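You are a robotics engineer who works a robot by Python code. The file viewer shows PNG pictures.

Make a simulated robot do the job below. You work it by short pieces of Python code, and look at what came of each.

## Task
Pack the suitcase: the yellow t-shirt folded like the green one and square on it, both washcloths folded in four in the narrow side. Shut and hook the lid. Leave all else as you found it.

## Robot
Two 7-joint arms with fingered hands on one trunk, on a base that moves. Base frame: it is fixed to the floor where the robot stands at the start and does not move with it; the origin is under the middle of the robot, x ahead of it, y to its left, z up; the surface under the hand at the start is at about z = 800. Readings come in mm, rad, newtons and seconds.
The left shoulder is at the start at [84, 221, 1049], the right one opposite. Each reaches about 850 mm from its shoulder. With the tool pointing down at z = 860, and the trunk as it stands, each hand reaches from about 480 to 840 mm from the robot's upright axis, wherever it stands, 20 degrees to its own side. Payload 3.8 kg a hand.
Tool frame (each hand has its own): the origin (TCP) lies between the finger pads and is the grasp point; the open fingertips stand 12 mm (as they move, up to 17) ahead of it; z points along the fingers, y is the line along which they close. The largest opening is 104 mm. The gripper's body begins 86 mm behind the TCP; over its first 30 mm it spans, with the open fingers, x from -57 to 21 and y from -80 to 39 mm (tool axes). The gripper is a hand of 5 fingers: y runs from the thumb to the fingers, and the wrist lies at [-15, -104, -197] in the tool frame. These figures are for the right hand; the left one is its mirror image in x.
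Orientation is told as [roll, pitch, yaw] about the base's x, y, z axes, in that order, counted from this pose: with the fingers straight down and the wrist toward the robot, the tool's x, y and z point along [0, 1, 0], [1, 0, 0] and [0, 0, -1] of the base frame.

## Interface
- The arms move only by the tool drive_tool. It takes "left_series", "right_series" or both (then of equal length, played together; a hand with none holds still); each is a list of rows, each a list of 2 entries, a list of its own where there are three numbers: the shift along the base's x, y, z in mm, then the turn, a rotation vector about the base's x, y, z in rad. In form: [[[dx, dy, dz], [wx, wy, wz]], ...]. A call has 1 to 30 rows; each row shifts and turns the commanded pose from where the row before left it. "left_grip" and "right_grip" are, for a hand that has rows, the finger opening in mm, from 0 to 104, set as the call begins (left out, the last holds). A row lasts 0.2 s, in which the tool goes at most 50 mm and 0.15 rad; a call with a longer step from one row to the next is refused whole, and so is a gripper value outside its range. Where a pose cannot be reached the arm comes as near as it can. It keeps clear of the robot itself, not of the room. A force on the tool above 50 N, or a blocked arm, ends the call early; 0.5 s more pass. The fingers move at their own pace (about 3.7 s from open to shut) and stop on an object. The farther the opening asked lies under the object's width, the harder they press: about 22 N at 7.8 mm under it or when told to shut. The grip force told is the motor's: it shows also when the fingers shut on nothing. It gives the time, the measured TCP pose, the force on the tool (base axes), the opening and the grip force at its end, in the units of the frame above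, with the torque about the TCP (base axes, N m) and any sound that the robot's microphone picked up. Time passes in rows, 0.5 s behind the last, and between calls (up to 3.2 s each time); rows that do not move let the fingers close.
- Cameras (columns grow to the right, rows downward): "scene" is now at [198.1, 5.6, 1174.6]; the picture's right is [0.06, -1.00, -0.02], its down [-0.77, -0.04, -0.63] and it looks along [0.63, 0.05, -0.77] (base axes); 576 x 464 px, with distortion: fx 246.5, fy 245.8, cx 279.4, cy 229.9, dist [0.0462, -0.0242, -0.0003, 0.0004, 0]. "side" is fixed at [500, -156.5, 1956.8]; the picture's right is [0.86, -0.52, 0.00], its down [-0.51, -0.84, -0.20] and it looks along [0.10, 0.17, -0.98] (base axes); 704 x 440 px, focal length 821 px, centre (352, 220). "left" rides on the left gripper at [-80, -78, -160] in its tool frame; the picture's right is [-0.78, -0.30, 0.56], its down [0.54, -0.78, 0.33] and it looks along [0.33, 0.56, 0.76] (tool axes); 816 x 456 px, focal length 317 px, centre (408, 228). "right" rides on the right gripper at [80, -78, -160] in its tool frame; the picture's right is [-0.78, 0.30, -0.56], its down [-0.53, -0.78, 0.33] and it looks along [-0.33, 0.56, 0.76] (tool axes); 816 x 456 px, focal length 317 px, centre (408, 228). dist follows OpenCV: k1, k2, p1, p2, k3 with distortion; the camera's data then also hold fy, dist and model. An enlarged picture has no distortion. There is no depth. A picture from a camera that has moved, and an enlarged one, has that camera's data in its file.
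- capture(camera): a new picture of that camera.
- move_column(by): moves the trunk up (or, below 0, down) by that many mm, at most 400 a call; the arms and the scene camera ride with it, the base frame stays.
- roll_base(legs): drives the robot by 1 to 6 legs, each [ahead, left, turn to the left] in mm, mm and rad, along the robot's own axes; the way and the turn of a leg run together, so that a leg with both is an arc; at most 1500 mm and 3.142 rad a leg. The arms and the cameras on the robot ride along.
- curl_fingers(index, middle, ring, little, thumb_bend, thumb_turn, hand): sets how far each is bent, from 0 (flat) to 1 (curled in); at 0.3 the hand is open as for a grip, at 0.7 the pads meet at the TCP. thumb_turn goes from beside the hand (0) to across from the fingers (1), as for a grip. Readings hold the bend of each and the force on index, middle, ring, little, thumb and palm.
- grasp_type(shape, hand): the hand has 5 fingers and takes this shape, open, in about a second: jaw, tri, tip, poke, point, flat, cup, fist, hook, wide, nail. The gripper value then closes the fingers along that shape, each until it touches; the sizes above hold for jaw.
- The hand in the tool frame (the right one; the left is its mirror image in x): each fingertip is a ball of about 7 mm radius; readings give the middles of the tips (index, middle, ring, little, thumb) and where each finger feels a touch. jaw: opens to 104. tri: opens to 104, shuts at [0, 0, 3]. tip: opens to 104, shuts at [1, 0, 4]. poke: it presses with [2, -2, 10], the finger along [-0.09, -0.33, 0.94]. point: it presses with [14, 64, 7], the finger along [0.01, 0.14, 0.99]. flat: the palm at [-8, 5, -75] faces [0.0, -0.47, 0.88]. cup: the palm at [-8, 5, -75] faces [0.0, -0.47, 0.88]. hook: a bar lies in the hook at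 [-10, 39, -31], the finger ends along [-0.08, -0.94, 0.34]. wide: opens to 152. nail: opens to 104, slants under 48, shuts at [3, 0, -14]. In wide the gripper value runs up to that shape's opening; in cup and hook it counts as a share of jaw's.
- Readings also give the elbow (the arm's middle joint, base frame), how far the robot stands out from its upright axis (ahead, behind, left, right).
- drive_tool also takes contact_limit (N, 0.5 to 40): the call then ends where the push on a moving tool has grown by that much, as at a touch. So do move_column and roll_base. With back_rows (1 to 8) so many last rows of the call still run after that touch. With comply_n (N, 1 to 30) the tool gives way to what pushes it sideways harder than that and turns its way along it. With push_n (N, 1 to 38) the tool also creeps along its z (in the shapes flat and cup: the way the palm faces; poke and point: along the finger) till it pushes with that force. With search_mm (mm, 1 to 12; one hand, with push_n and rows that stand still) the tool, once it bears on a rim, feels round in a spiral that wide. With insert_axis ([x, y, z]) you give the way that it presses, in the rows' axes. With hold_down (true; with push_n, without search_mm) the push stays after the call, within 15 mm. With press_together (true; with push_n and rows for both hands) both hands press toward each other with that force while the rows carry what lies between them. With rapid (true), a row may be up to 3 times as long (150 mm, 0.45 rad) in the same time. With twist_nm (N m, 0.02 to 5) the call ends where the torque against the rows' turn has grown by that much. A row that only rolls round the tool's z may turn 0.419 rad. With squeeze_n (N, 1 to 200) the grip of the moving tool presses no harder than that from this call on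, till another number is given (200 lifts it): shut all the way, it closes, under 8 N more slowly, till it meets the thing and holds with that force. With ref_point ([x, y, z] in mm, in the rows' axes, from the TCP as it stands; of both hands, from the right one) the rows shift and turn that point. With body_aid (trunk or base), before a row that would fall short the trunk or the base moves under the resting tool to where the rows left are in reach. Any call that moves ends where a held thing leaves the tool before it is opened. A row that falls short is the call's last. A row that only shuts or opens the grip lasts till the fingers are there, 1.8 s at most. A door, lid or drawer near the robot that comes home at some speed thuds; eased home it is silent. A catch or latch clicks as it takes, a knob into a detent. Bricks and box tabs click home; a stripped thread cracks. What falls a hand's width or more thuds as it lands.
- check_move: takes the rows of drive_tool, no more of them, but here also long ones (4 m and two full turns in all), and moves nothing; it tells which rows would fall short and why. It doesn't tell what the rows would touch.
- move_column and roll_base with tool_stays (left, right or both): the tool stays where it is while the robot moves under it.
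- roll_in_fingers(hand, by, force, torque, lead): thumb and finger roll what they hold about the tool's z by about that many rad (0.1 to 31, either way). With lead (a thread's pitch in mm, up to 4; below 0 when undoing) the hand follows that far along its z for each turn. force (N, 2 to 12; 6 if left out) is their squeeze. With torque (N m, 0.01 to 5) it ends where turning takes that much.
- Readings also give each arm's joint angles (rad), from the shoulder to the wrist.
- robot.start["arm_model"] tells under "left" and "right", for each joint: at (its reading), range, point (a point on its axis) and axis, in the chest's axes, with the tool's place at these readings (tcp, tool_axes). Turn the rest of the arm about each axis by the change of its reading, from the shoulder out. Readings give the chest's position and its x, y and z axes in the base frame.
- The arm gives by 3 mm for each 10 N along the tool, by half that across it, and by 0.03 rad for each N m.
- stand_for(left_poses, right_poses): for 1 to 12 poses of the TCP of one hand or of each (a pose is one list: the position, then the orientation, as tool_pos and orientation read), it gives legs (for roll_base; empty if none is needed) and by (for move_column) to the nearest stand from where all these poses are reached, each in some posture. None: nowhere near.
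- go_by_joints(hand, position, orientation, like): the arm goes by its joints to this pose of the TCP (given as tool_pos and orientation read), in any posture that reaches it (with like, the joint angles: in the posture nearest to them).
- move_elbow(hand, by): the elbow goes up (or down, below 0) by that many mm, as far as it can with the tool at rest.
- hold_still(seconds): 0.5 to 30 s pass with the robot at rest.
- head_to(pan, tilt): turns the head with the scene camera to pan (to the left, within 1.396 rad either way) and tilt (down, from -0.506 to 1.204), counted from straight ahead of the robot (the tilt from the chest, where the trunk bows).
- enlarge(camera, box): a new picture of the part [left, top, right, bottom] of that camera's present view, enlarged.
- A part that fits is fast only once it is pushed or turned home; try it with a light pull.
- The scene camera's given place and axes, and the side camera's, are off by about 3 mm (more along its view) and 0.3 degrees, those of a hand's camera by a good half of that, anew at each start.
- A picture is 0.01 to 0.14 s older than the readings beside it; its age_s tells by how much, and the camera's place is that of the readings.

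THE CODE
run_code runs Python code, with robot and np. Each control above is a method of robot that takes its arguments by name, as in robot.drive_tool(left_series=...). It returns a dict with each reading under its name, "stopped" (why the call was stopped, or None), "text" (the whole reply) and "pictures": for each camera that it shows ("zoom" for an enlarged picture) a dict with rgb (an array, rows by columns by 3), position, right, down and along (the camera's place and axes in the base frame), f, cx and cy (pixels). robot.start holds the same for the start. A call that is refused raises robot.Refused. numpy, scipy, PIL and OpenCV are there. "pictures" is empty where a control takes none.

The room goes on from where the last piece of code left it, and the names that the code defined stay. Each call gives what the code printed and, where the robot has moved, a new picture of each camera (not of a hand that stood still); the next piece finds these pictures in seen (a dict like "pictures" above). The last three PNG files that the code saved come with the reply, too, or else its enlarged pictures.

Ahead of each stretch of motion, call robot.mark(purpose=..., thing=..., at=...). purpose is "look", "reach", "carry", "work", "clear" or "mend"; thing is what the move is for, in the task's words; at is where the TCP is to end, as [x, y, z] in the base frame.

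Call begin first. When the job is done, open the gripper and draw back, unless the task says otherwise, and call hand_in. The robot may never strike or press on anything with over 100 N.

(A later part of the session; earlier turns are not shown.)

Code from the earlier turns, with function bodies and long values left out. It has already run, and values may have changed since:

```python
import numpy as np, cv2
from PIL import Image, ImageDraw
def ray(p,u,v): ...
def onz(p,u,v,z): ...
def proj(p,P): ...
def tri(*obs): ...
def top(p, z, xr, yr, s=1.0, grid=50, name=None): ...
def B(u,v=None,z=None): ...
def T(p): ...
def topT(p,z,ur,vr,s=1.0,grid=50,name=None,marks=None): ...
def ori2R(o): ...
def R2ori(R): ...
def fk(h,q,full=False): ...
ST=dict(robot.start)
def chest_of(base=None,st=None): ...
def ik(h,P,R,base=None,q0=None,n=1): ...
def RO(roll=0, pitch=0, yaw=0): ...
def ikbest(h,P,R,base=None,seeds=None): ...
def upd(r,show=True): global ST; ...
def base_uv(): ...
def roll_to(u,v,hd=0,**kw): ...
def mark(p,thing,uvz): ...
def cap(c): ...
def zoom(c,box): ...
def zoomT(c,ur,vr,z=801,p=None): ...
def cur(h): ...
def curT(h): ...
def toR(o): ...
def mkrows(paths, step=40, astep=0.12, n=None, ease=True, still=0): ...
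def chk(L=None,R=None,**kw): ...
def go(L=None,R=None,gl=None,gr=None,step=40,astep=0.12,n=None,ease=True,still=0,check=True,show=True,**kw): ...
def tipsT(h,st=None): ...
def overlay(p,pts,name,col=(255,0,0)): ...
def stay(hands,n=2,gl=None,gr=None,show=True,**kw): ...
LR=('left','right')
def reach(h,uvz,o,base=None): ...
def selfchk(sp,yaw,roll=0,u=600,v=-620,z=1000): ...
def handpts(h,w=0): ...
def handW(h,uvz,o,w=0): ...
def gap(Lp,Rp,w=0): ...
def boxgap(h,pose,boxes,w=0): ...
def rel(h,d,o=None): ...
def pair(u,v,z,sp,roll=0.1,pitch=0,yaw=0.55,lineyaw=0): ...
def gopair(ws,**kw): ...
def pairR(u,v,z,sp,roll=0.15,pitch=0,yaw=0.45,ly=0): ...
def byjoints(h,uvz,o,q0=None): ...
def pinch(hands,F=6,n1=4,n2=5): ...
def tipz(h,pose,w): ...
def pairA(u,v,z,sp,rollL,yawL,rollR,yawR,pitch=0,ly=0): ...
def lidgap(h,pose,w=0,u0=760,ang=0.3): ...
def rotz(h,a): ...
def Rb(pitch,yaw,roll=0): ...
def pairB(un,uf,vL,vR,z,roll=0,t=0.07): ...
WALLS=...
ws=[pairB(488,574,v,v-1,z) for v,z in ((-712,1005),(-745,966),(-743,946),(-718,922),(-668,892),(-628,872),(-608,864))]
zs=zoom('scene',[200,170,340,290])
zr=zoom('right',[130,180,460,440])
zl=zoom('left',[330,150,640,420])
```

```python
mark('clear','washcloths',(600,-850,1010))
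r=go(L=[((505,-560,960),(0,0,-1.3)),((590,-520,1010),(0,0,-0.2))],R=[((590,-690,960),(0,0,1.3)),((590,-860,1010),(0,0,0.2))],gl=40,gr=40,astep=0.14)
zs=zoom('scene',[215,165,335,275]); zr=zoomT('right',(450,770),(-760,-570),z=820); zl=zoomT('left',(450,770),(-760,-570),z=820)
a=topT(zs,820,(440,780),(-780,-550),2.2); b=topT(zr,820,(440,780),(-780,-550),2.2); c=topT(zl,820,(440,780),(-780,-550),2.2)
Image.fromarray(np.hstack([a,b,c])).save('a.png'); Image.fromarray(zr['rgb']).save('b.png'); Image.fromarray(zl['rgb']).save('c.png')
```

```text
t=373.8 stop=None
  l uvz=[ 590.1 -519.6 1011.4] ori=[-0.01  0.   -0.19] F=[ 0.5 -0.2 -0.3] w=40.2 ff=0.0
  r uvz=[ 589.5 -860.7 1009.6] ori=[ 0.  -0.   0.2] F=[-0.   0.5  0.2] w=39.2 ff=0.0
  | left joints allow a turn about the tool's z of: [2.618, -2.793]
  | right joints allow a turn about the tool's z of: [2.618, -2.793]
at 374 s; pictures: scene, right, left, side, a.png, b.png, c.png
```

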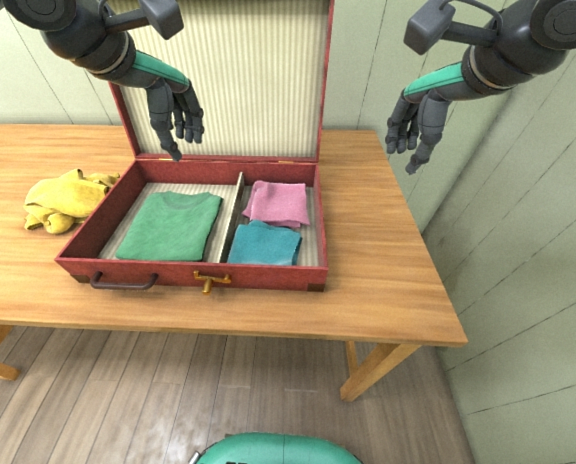

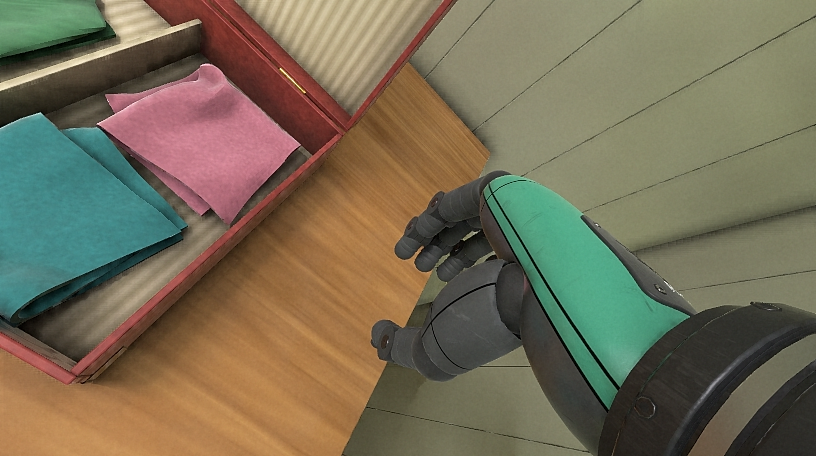

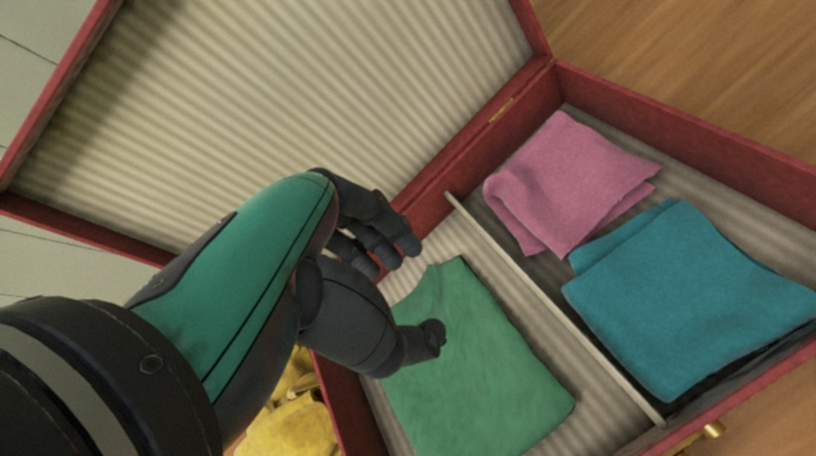

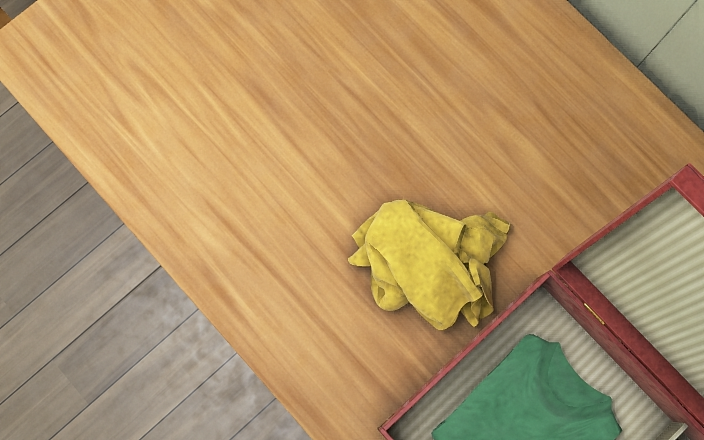

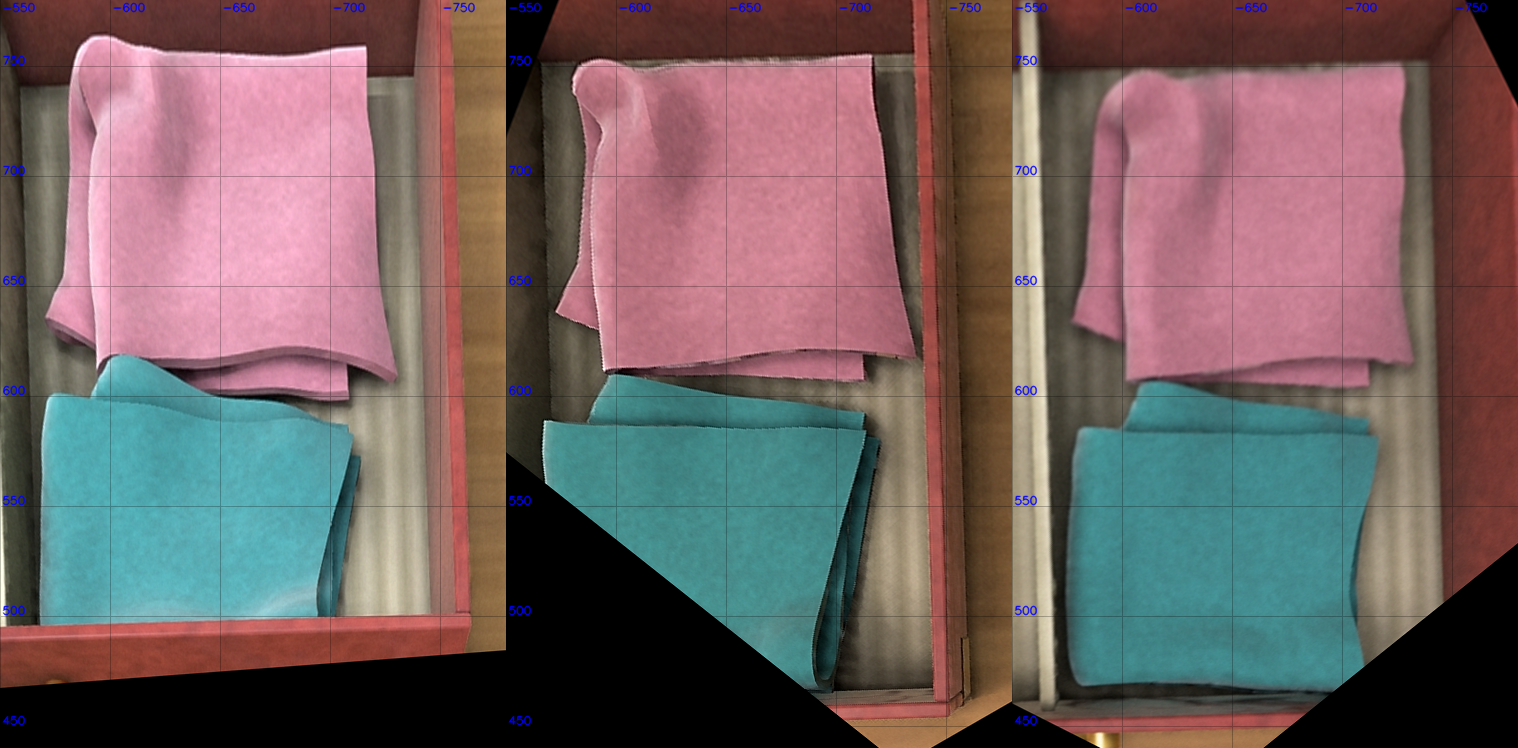

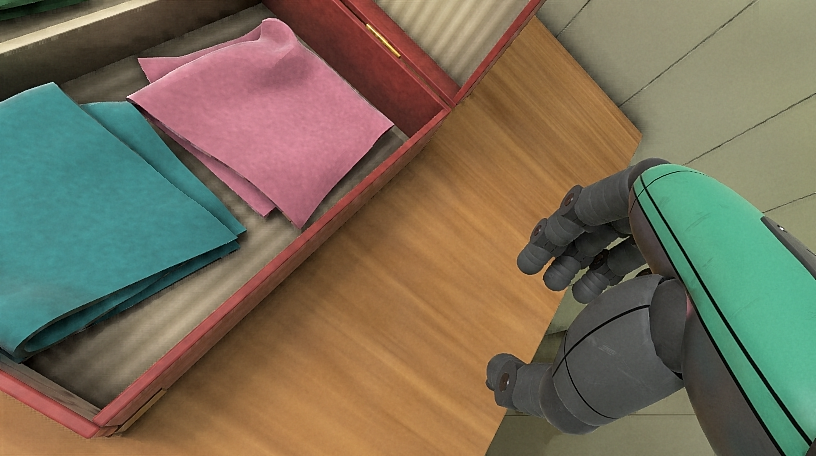

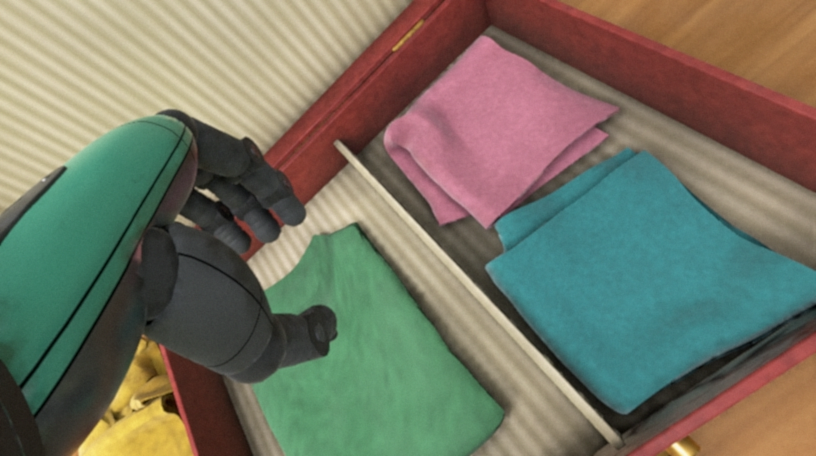

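```python
mark('reach','yellow t-shirt',(620,-200,1010))
r=roll_to(60,-30,hd=0.0)
zd=zoom('side',[335,185,525,345]); zs=zoomT('scene',(560,820),(-310,-60),z=820); zl=zoomT('left',(560,820),(-310,-60),z=820)
```

```text
t=377.8 stop=None
  l uvz=[ 608.5  134.1 1010.9] ori=[-0.    0.   -0.22] F=[ 0.4 -0.2 -0.5] w=40.2 ff=0.0
  r uvz=[ 599.7 -206.5 1009.4] ori=[ 0.   -0.    0.18] F=[-0.4  0.2  0.3] w=39.2 ff=0.0
base (array([ 66.7, -41.9]), -0.006)
at 378 s; pictures: scene, right, left, side, 474_zoom.png, 476_zoom.png, 478_zoom.png
```

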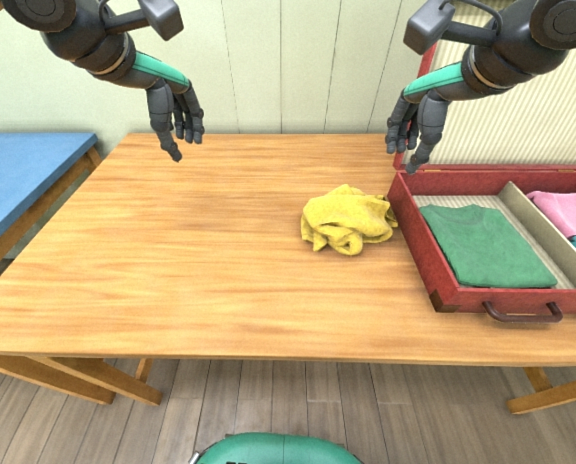

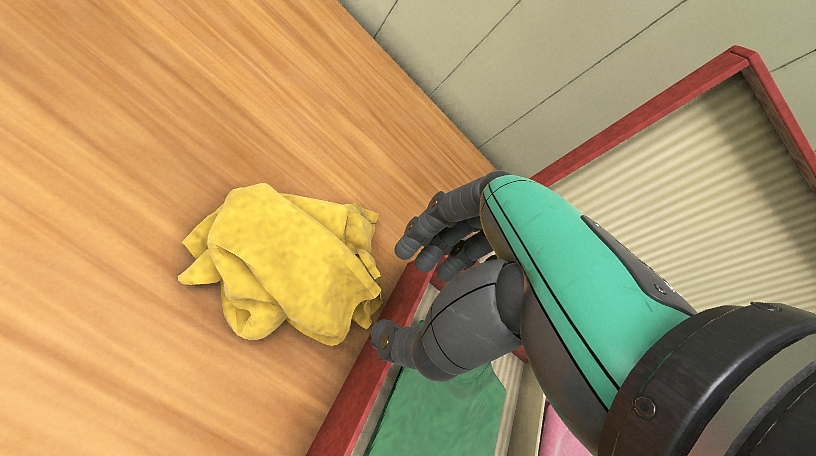

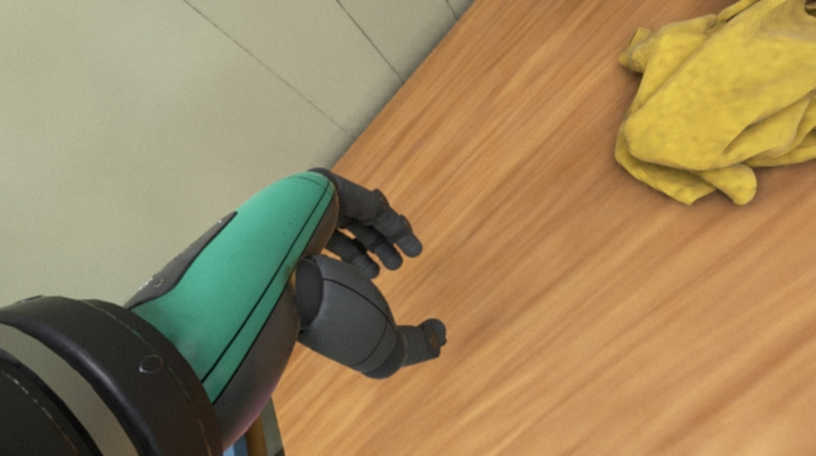

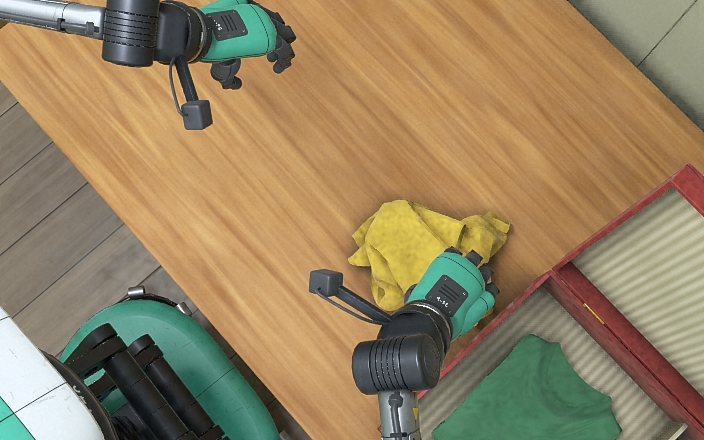

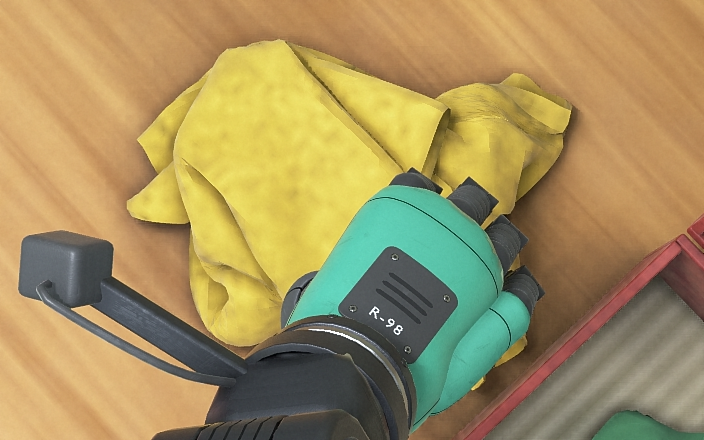

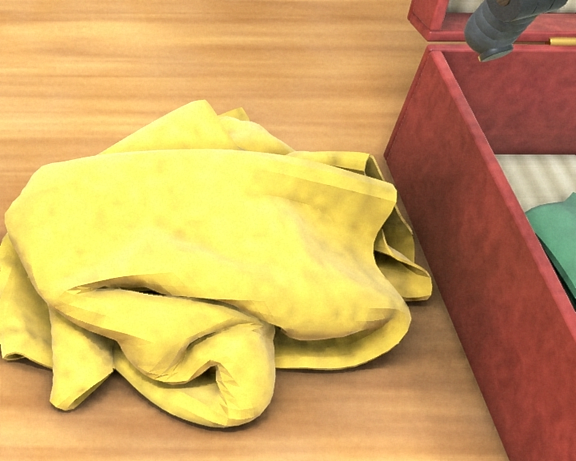

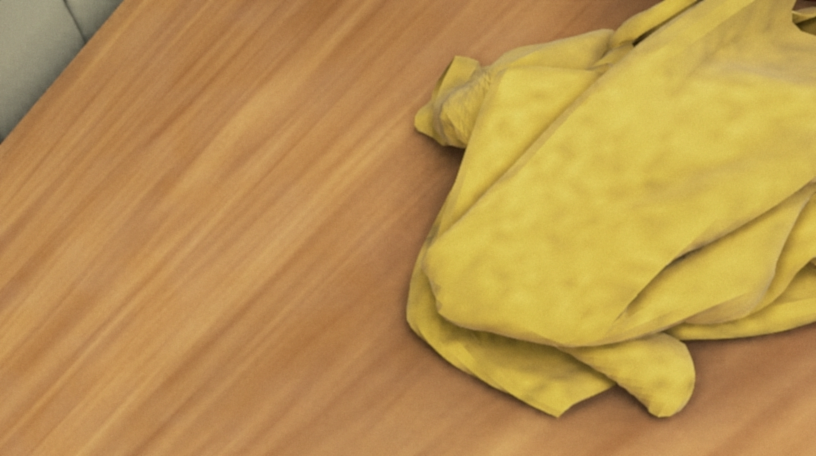

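```python
import inspect
print(curT('left'),curT('right'))
print(base_uv())
print(ST.keys())
```

```text
[ 608.5404004   134.10291228 1010.9       ] [ 599.66630741 -206.48496253 1009.4       ]
(array([ 66.7, -41.9]), -0.006)
dict_keys(['stopped', 'text', 'clock', 'left_tool_pos', 'left_orientation', 'left_contact_force', 'left_torque', 'left_gripper_width', 'left_finger_force', 'left_shape', 'left_bend', 'left_finger forces', 'left_fingertips', 'left_joint angles', 'left_elbow', 'right_tool_pos', 'right_orientation', 'right_contact_force', 'right_torque', 'right_gripper_width', 'right_finger_force', 'right_shape', 'right_bend', 'right_finger forces', 'right_fingertips', 'right_joint angles', 'right_elbow', 'trunk travel left (down, up)', 'robot x, y, heading', 'stands out', 'chest position', 'chest axes', 'head pan, tilt', 'pictures', 'arm_model', "left joints allow a turn about the tool's z of", "right joints allow a turn about the tool's z of", 'left_mean force', 'right_mean force', 'right_touch', 'stopped in row 4 (left hand)'])
at 378 s; pictures: none, as the robot has not moved
```

```python
from PIL import Image
ps=cap('scene'); pd=cap('side'); pr=cap('right')
Image.fromarray(ps['rgb']).resize((1152,928),Image.LANCZOS).save('a_scene.png')
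Image.fromarray(pd['rgb']).resize((1408,880),Image.LANCZOS).save('a_side.png')
Image.fromarray(pr['rgb']).resize((1428,798),Image.LANCZOS).save('a_right.png')
```

```text
at 378 s; pictures: a_scene.png, a_side.png, a_right.png
```

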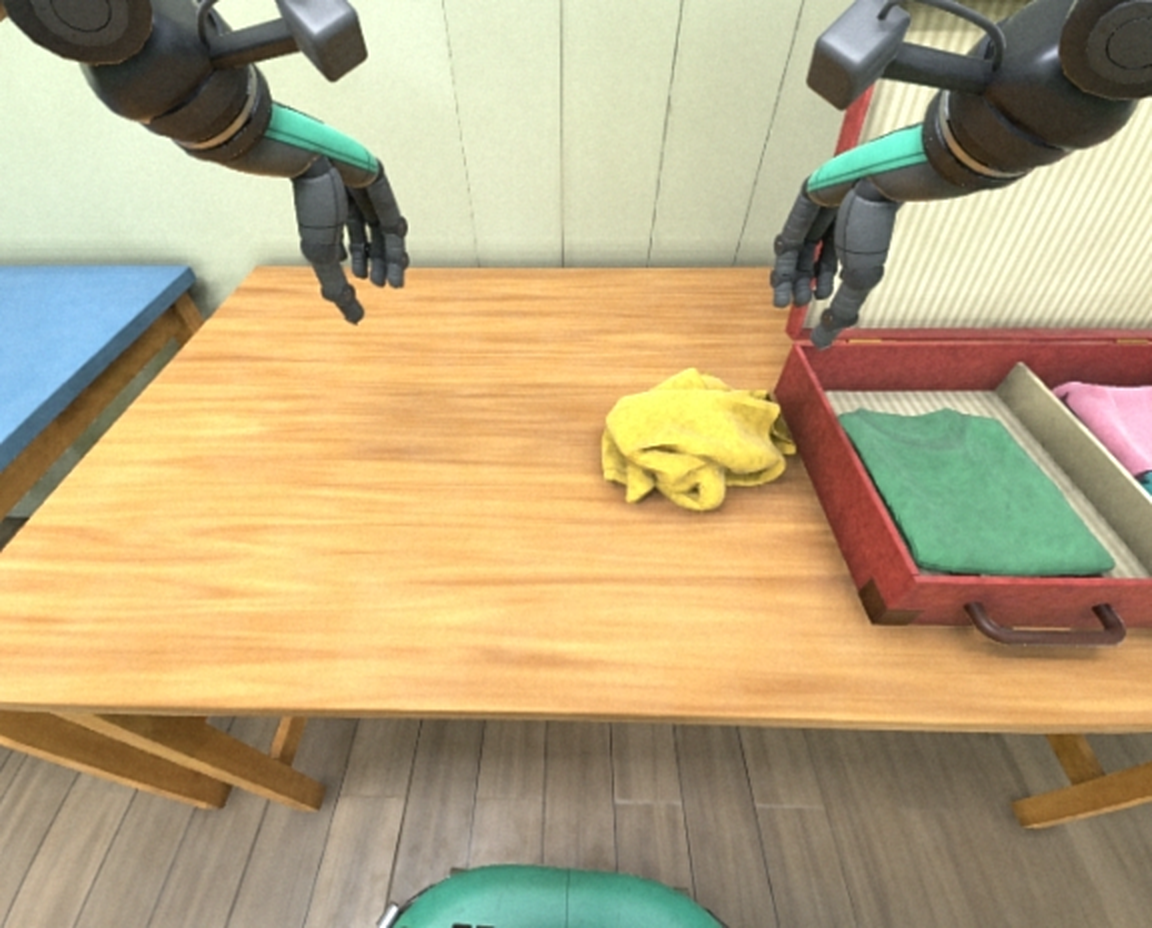

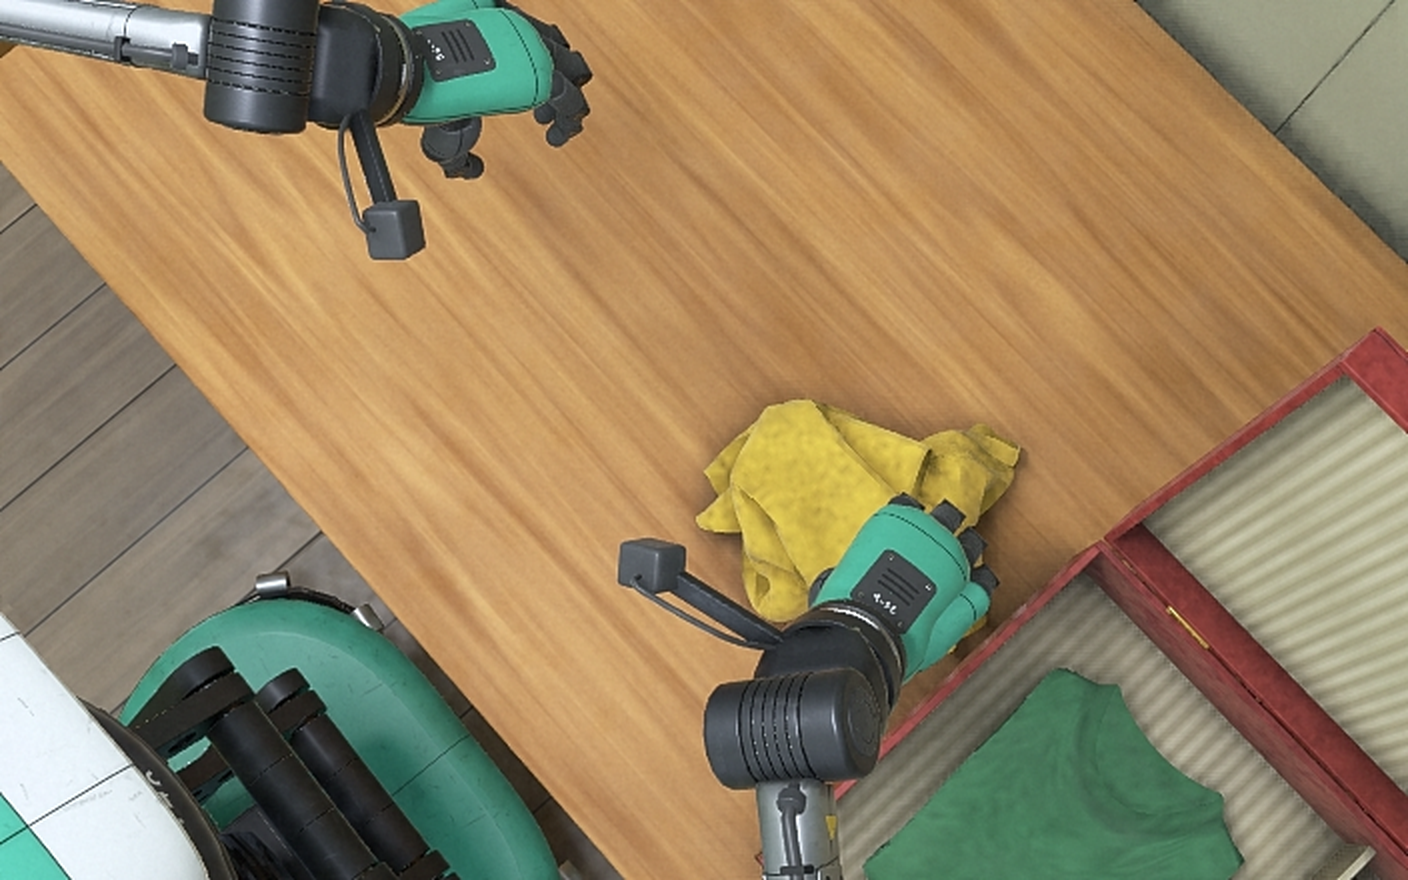

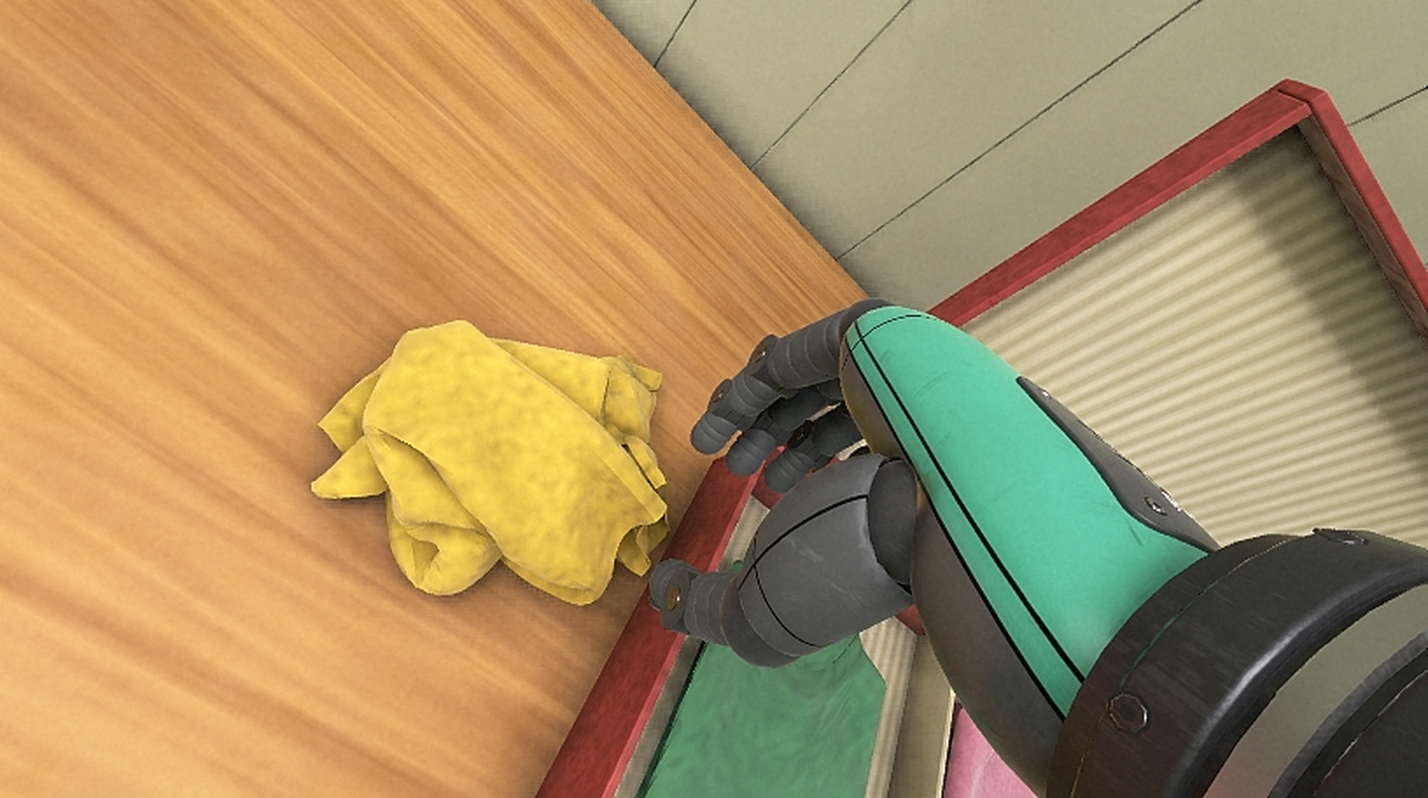

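```python
zr=zoom('right',[160,165,400,355]); zs=zoom('scene',[285,170,415,265]); zd=zoom('side',[335,185,525,330])
for z,n in ((zr,'z_r'),(zs,'z_s'),(zd,'z_d')):
    print(z['rgb'].shape)
    im=Image.fromarray(z['rgb']); im=im.resize((int(im.width*1.5),int(im.height*1.5)),Image.LANCZOS); im.save(n+'.png')
```

```text
(456, 816, 3)
(461, 576, 3)
(440, 704, 3)
at 378 s; pictures: z_r.png, z_s.png, z_d.png
```

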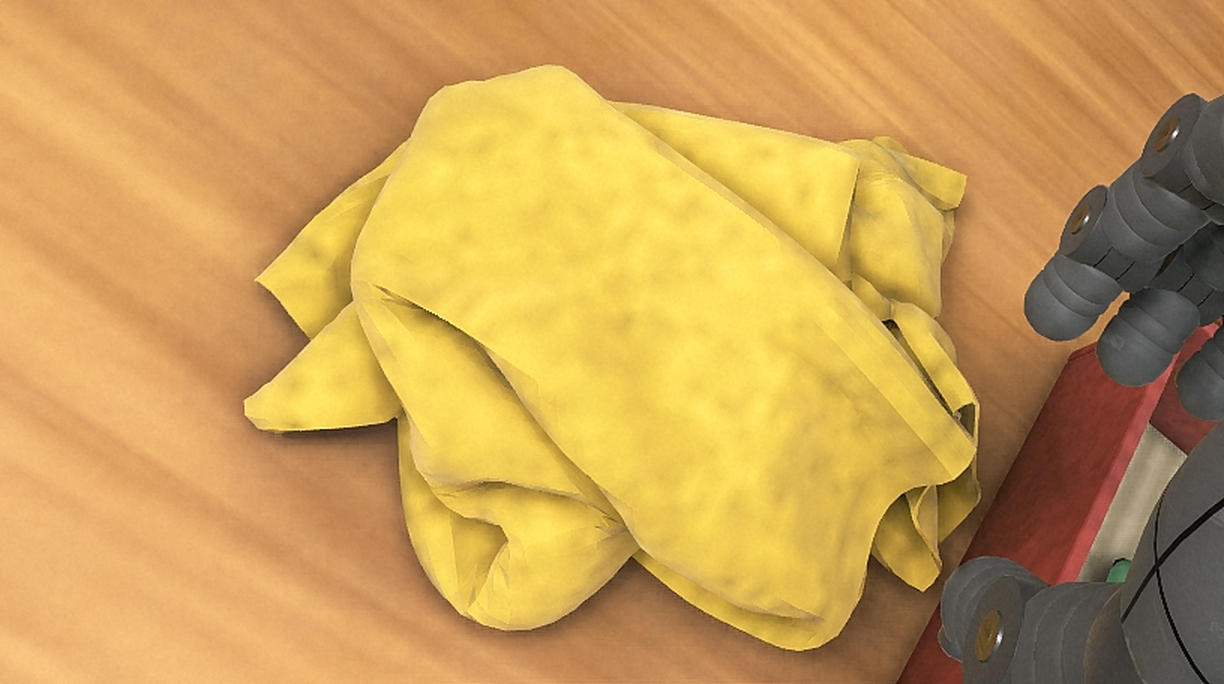

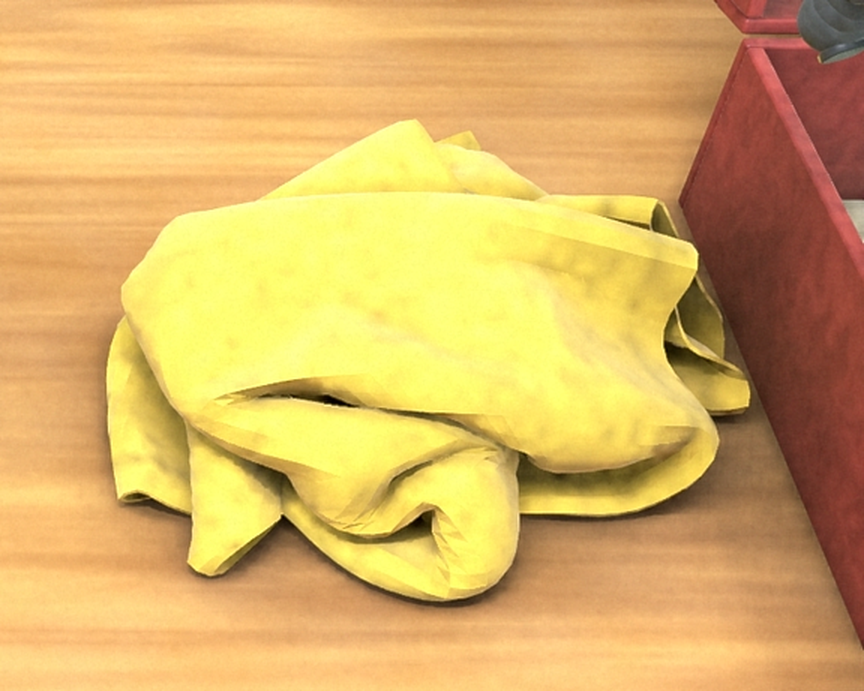

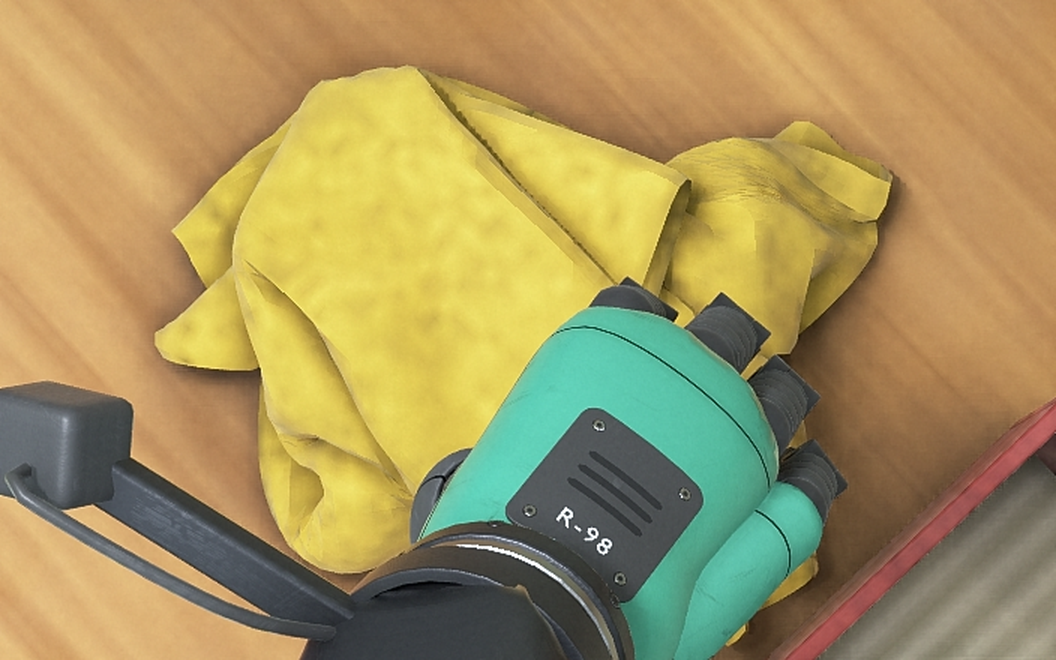

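```python
def enh(z,n,k=1.5,lo=None):
    a=z['rgb'].astype(float)
    g=a[...,0]*0.5+a[...,1]*0.5
    m=(a[...,0]-a[...,2]>90)&(a[...,1]>0.78*a[...,0])
    l,h=np.percentile(g[m],[1,99.7]) if m.sum()>100 else (0,255)
    b=np.clip((a-l*0.75)/(h-l*0.75),0,1)**1.6*255
    im=Image.fromarray(b.astype(np.uint8)); im=im.resize((int(im.width*k),int(im.height*k)),Image.LANCZOS); im.save(n+'.png')
z1=zoom('side',[425,195,520,270]); enh(z1,'z_1',1.7)
z2=zoom('right',[300,190,400,340]); enh(z2,'z_2',1.7)
z3=zoom('left',[520,150,760,340]); enh(z3,'z_3',1.6)
```

```text
at 378 s; pictures: z_1.png, z_2.png, z_3.png
```

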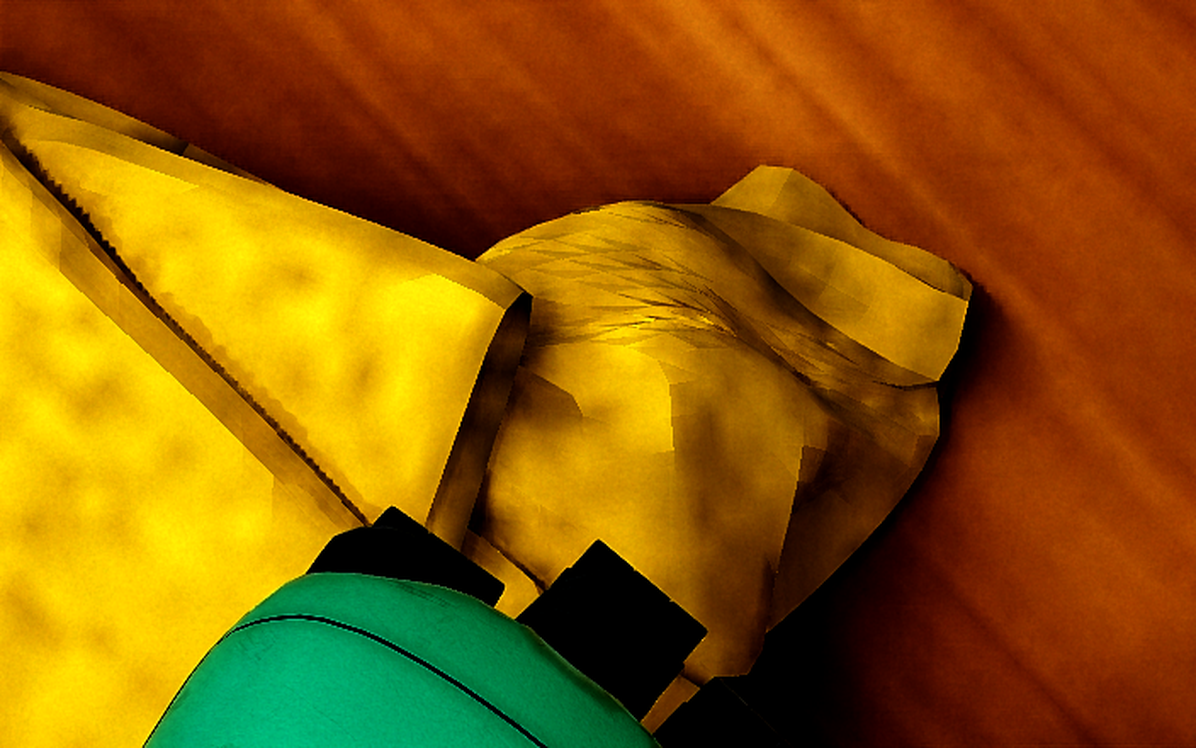

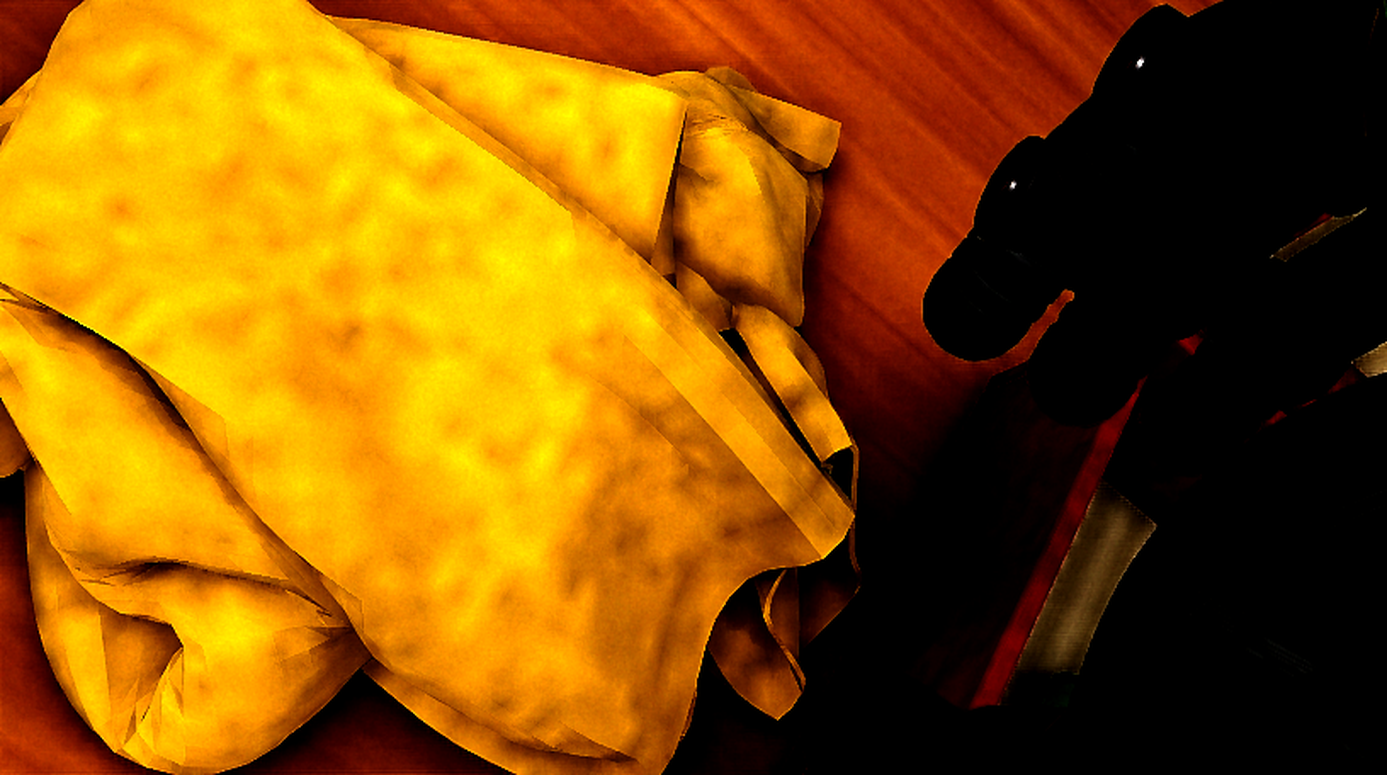

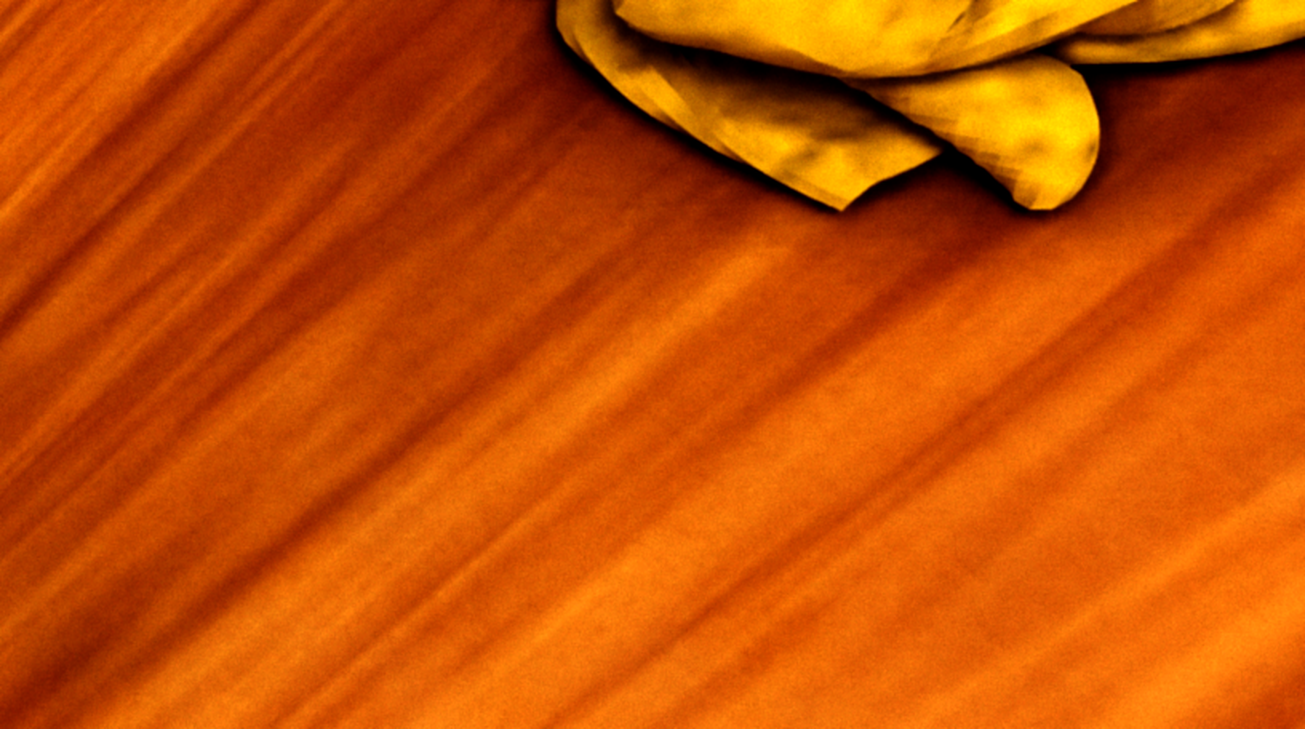

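```python
k=1.5
def o(z,x,y,k=1.5): return (z,x/k,y/k)
pts={
 'far corner':[o(zr,859,158),o(zs,414,121),o(zd,688,181)],
 'nearleft corner':[o(zr,256,279),o(zs,119,501),o(zd,172,232)],
 'near tip':[o(zr,246,412),o(zs,203,573),o(zd,156,342)],
 'far tip':[o(zr,966,176),o(zs,471,132),o(zd,892,176)],
 'top-left ridge':[o(zr,555,66),o(zs,180,215),o(zd,412,67)],
}
for n,ob in pts.items():
    for sub in ([0,1],[0,2],[1,2],[0,1,2]):
        r=tri(*[ob[i] for i in sub])
        P=r[0] if isinstance(r,tuple) else r
        print(n,sub,np.round(T(P),0), r[1] if isinstance(r,tuple) else '')
```

```text
far corner [0, 1] [ 716. -161.  863.] [1.2, 1.2]
far corner [0, 2] [ 734. -174.  830.] [10.5, 10.5]
far corner [1, 2] [ 731. -175.  848.] [11.1, 11.1]
far corner [0, 1, 2] [ 729. -171.  848.] [8.1, 8.4, 14.5]
nearleft corner [0, 1] [596. -62. 797.] [0.7, 0.7]
nearleft corner [0, 2] [595. -80. 830.] [12.6, 12.6]
nearleft corner [1, 2] [612. -72. 773.] [10.4, 10.4]
nearleft corner [0, 1, 2] [604. -68. 785.] [10.4, 7.0, 15.9]
near tip [0, 1] [567. -87. 798.] [0.2, 0.2]
near tip [0, 2] [575. -96. 784.] [12.2, 12.2]
near tip [1, 2] [584. -98. 771.] [7.9, 7.9]
near tip [0, 1, 2] [576. -93. 784.] [10.8, 4.9, 14.0]
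far tip [0, 1] [ 778. -200.  812.] [1.3, 1.3]
far tip [0, 2] [ 796. -215.  781.] [9.5, 9.5]
far tip [1, 2] [ 792. -214.  797.] [10.7, 10.7]
far tip [0, 1, 2] [ 792. -211.  795.] [6.9, 8.4, 13.6]
top-left ridge [0, 1] [677. -79. 852.] [0.5, 0.5]
top-left ridge [0, 2] [689. -89. 831.] [12.7, 12.7]
top-left ridge [1, 2] [694. -91. 833.] [10.6, 10.6]
top-left ridge [0, 1, 2] [689. -86. 838.] [10.3, 6.9, 15.6]
at 378 s; pictures: none, as the robot has not moved
```

```python
zl=zoom('left',[520,40,800,260])
a=topT(zr,806,(540,720),(-160,0),4,grid=20,name='t_r.png')
b=topT(zl,806,(540,720),(-160,0),4,grid=20,name='t_l.png')
Image.fromarray(zl['rgb']).resize((1224,684),Image.LANCZOS).save('z_l.png')
```

```text
at 378 s; pictures: t_r.png, t_l.png, z_l.png
```

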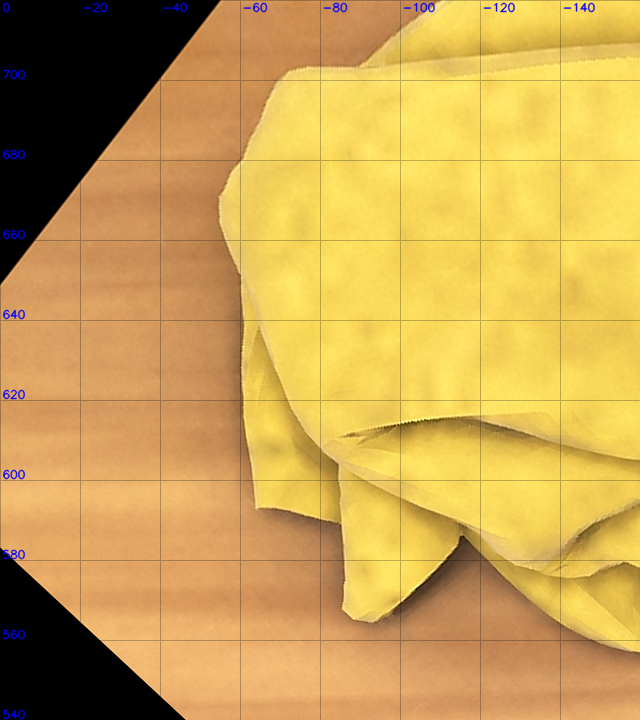

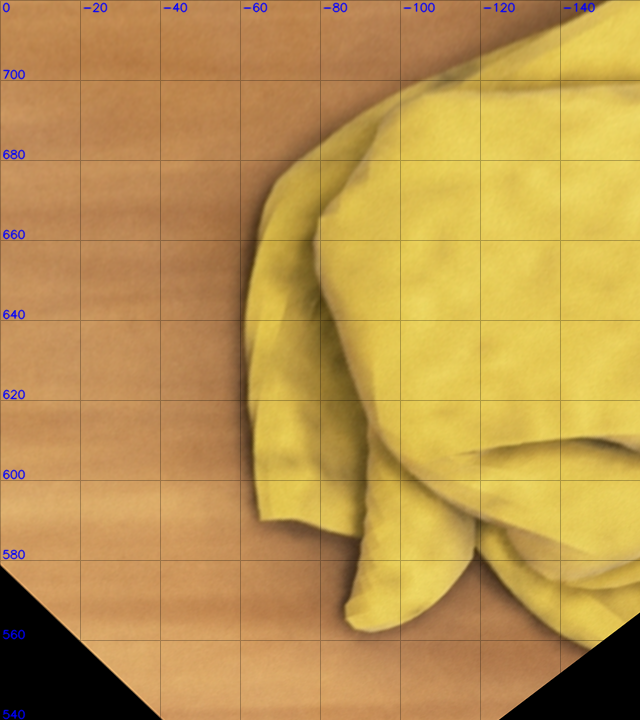

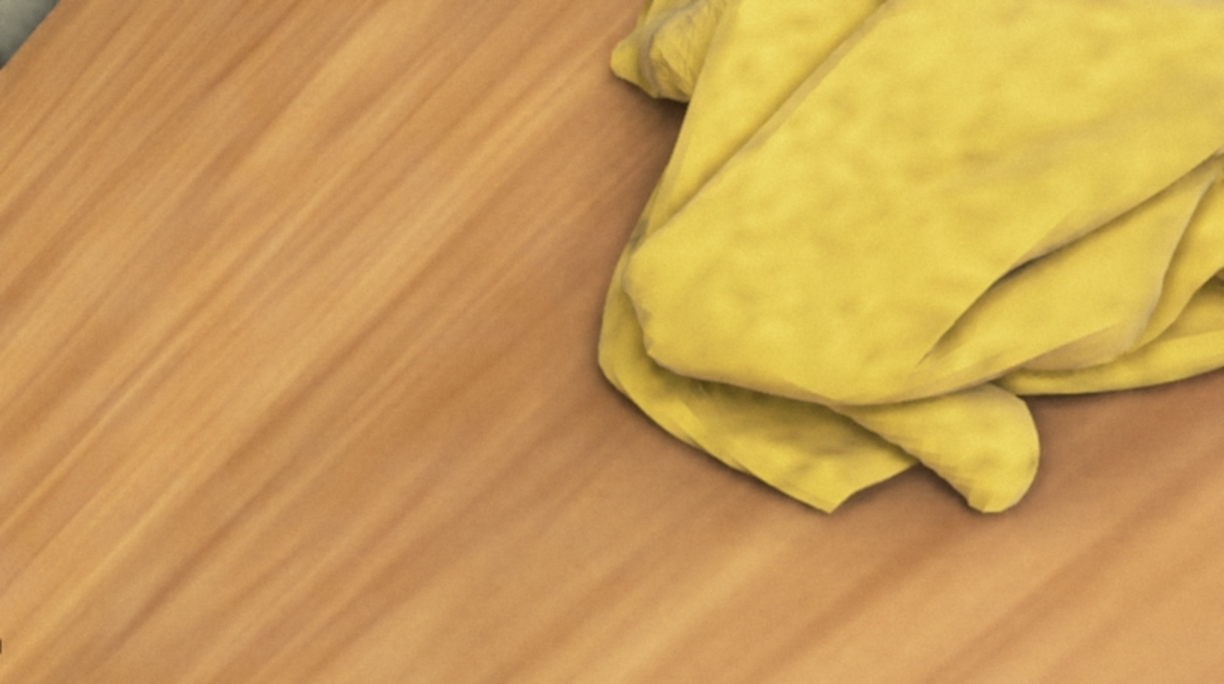

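```python
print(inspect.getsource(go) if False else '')
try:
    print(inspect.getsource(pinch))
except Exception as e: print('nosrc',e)
oL=RO(-0.2,0,-0.1)
Rp=(curT('right'),ST['right_orientation'])
print(ST['right_orientation'],ST['left_orientation'],oL)
for P in [(615,0,900),(622,-55,850),(622,-76,820),(620,-40,950),(610,60,1100)]:
    print(P,gap((P,oL),Rp,40))
print(chk(L=[((618,-35,880),oL),((622,-76,822),oL)]))
```

```text
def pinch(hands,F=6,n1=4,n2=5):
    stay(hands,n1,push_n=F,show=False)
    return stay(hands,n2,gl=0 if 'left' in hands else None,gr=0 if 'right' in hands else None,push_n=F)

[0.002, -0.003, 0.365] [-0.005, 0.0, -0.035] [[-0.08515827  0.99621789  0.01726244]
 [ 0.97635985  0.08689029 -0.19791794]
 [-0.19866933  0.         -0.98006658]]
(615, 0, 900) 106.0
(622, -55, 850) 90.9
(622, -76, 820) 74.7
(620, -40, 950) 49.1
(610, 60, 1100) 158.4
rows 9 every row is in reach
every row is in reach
at 378 s; pictures: scene, side
```

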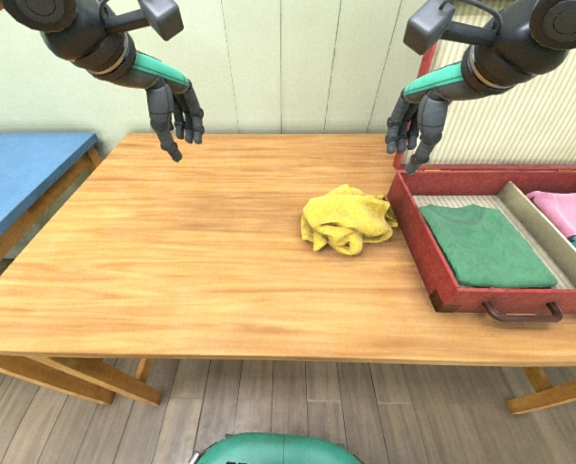

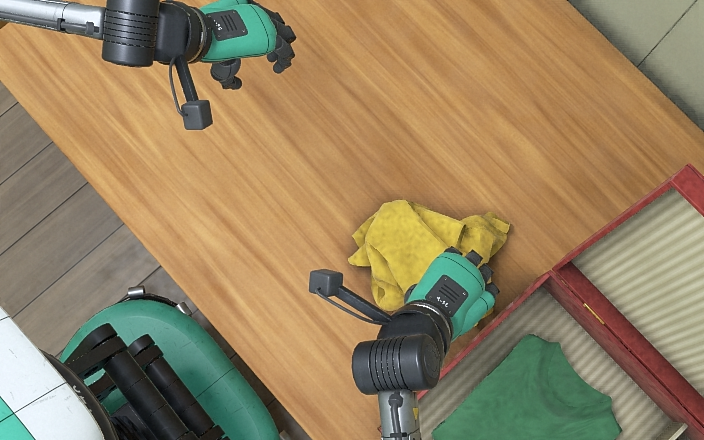

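```python
mark('reach','yellow t-shirt',(622,-78,815))
r=go(L=[((618,-30,870),oL),((622,-78,823),oL)],gl=32)
print(tipsT('left'))
```

```text
t=379.9 stop=None
  l uvz=[621.9 -76.8 822.6] ori=[-0.2  0.  -0.1] F=[-0.1  0.1 -0.1] w=31.6 ff=0.2
  r uvz=[ 599.7 -205.1 1010. ] ori=[ 0.   -0.    0.18] F=[-0.1  0.3  0.1] w=39.2 ff=0.0
  | left joints allow a turn about the tool's z of: [0.698, -1.745]
[[644.8 -85.9 820.2]
 [646.8 -69.  816.1]
 [648.9 -51.8 817. ]
 [652.6 -34.6 825.6]
 [598.4 -74.5 820. ]]
at 380 s; pictures: scene, left, side
```

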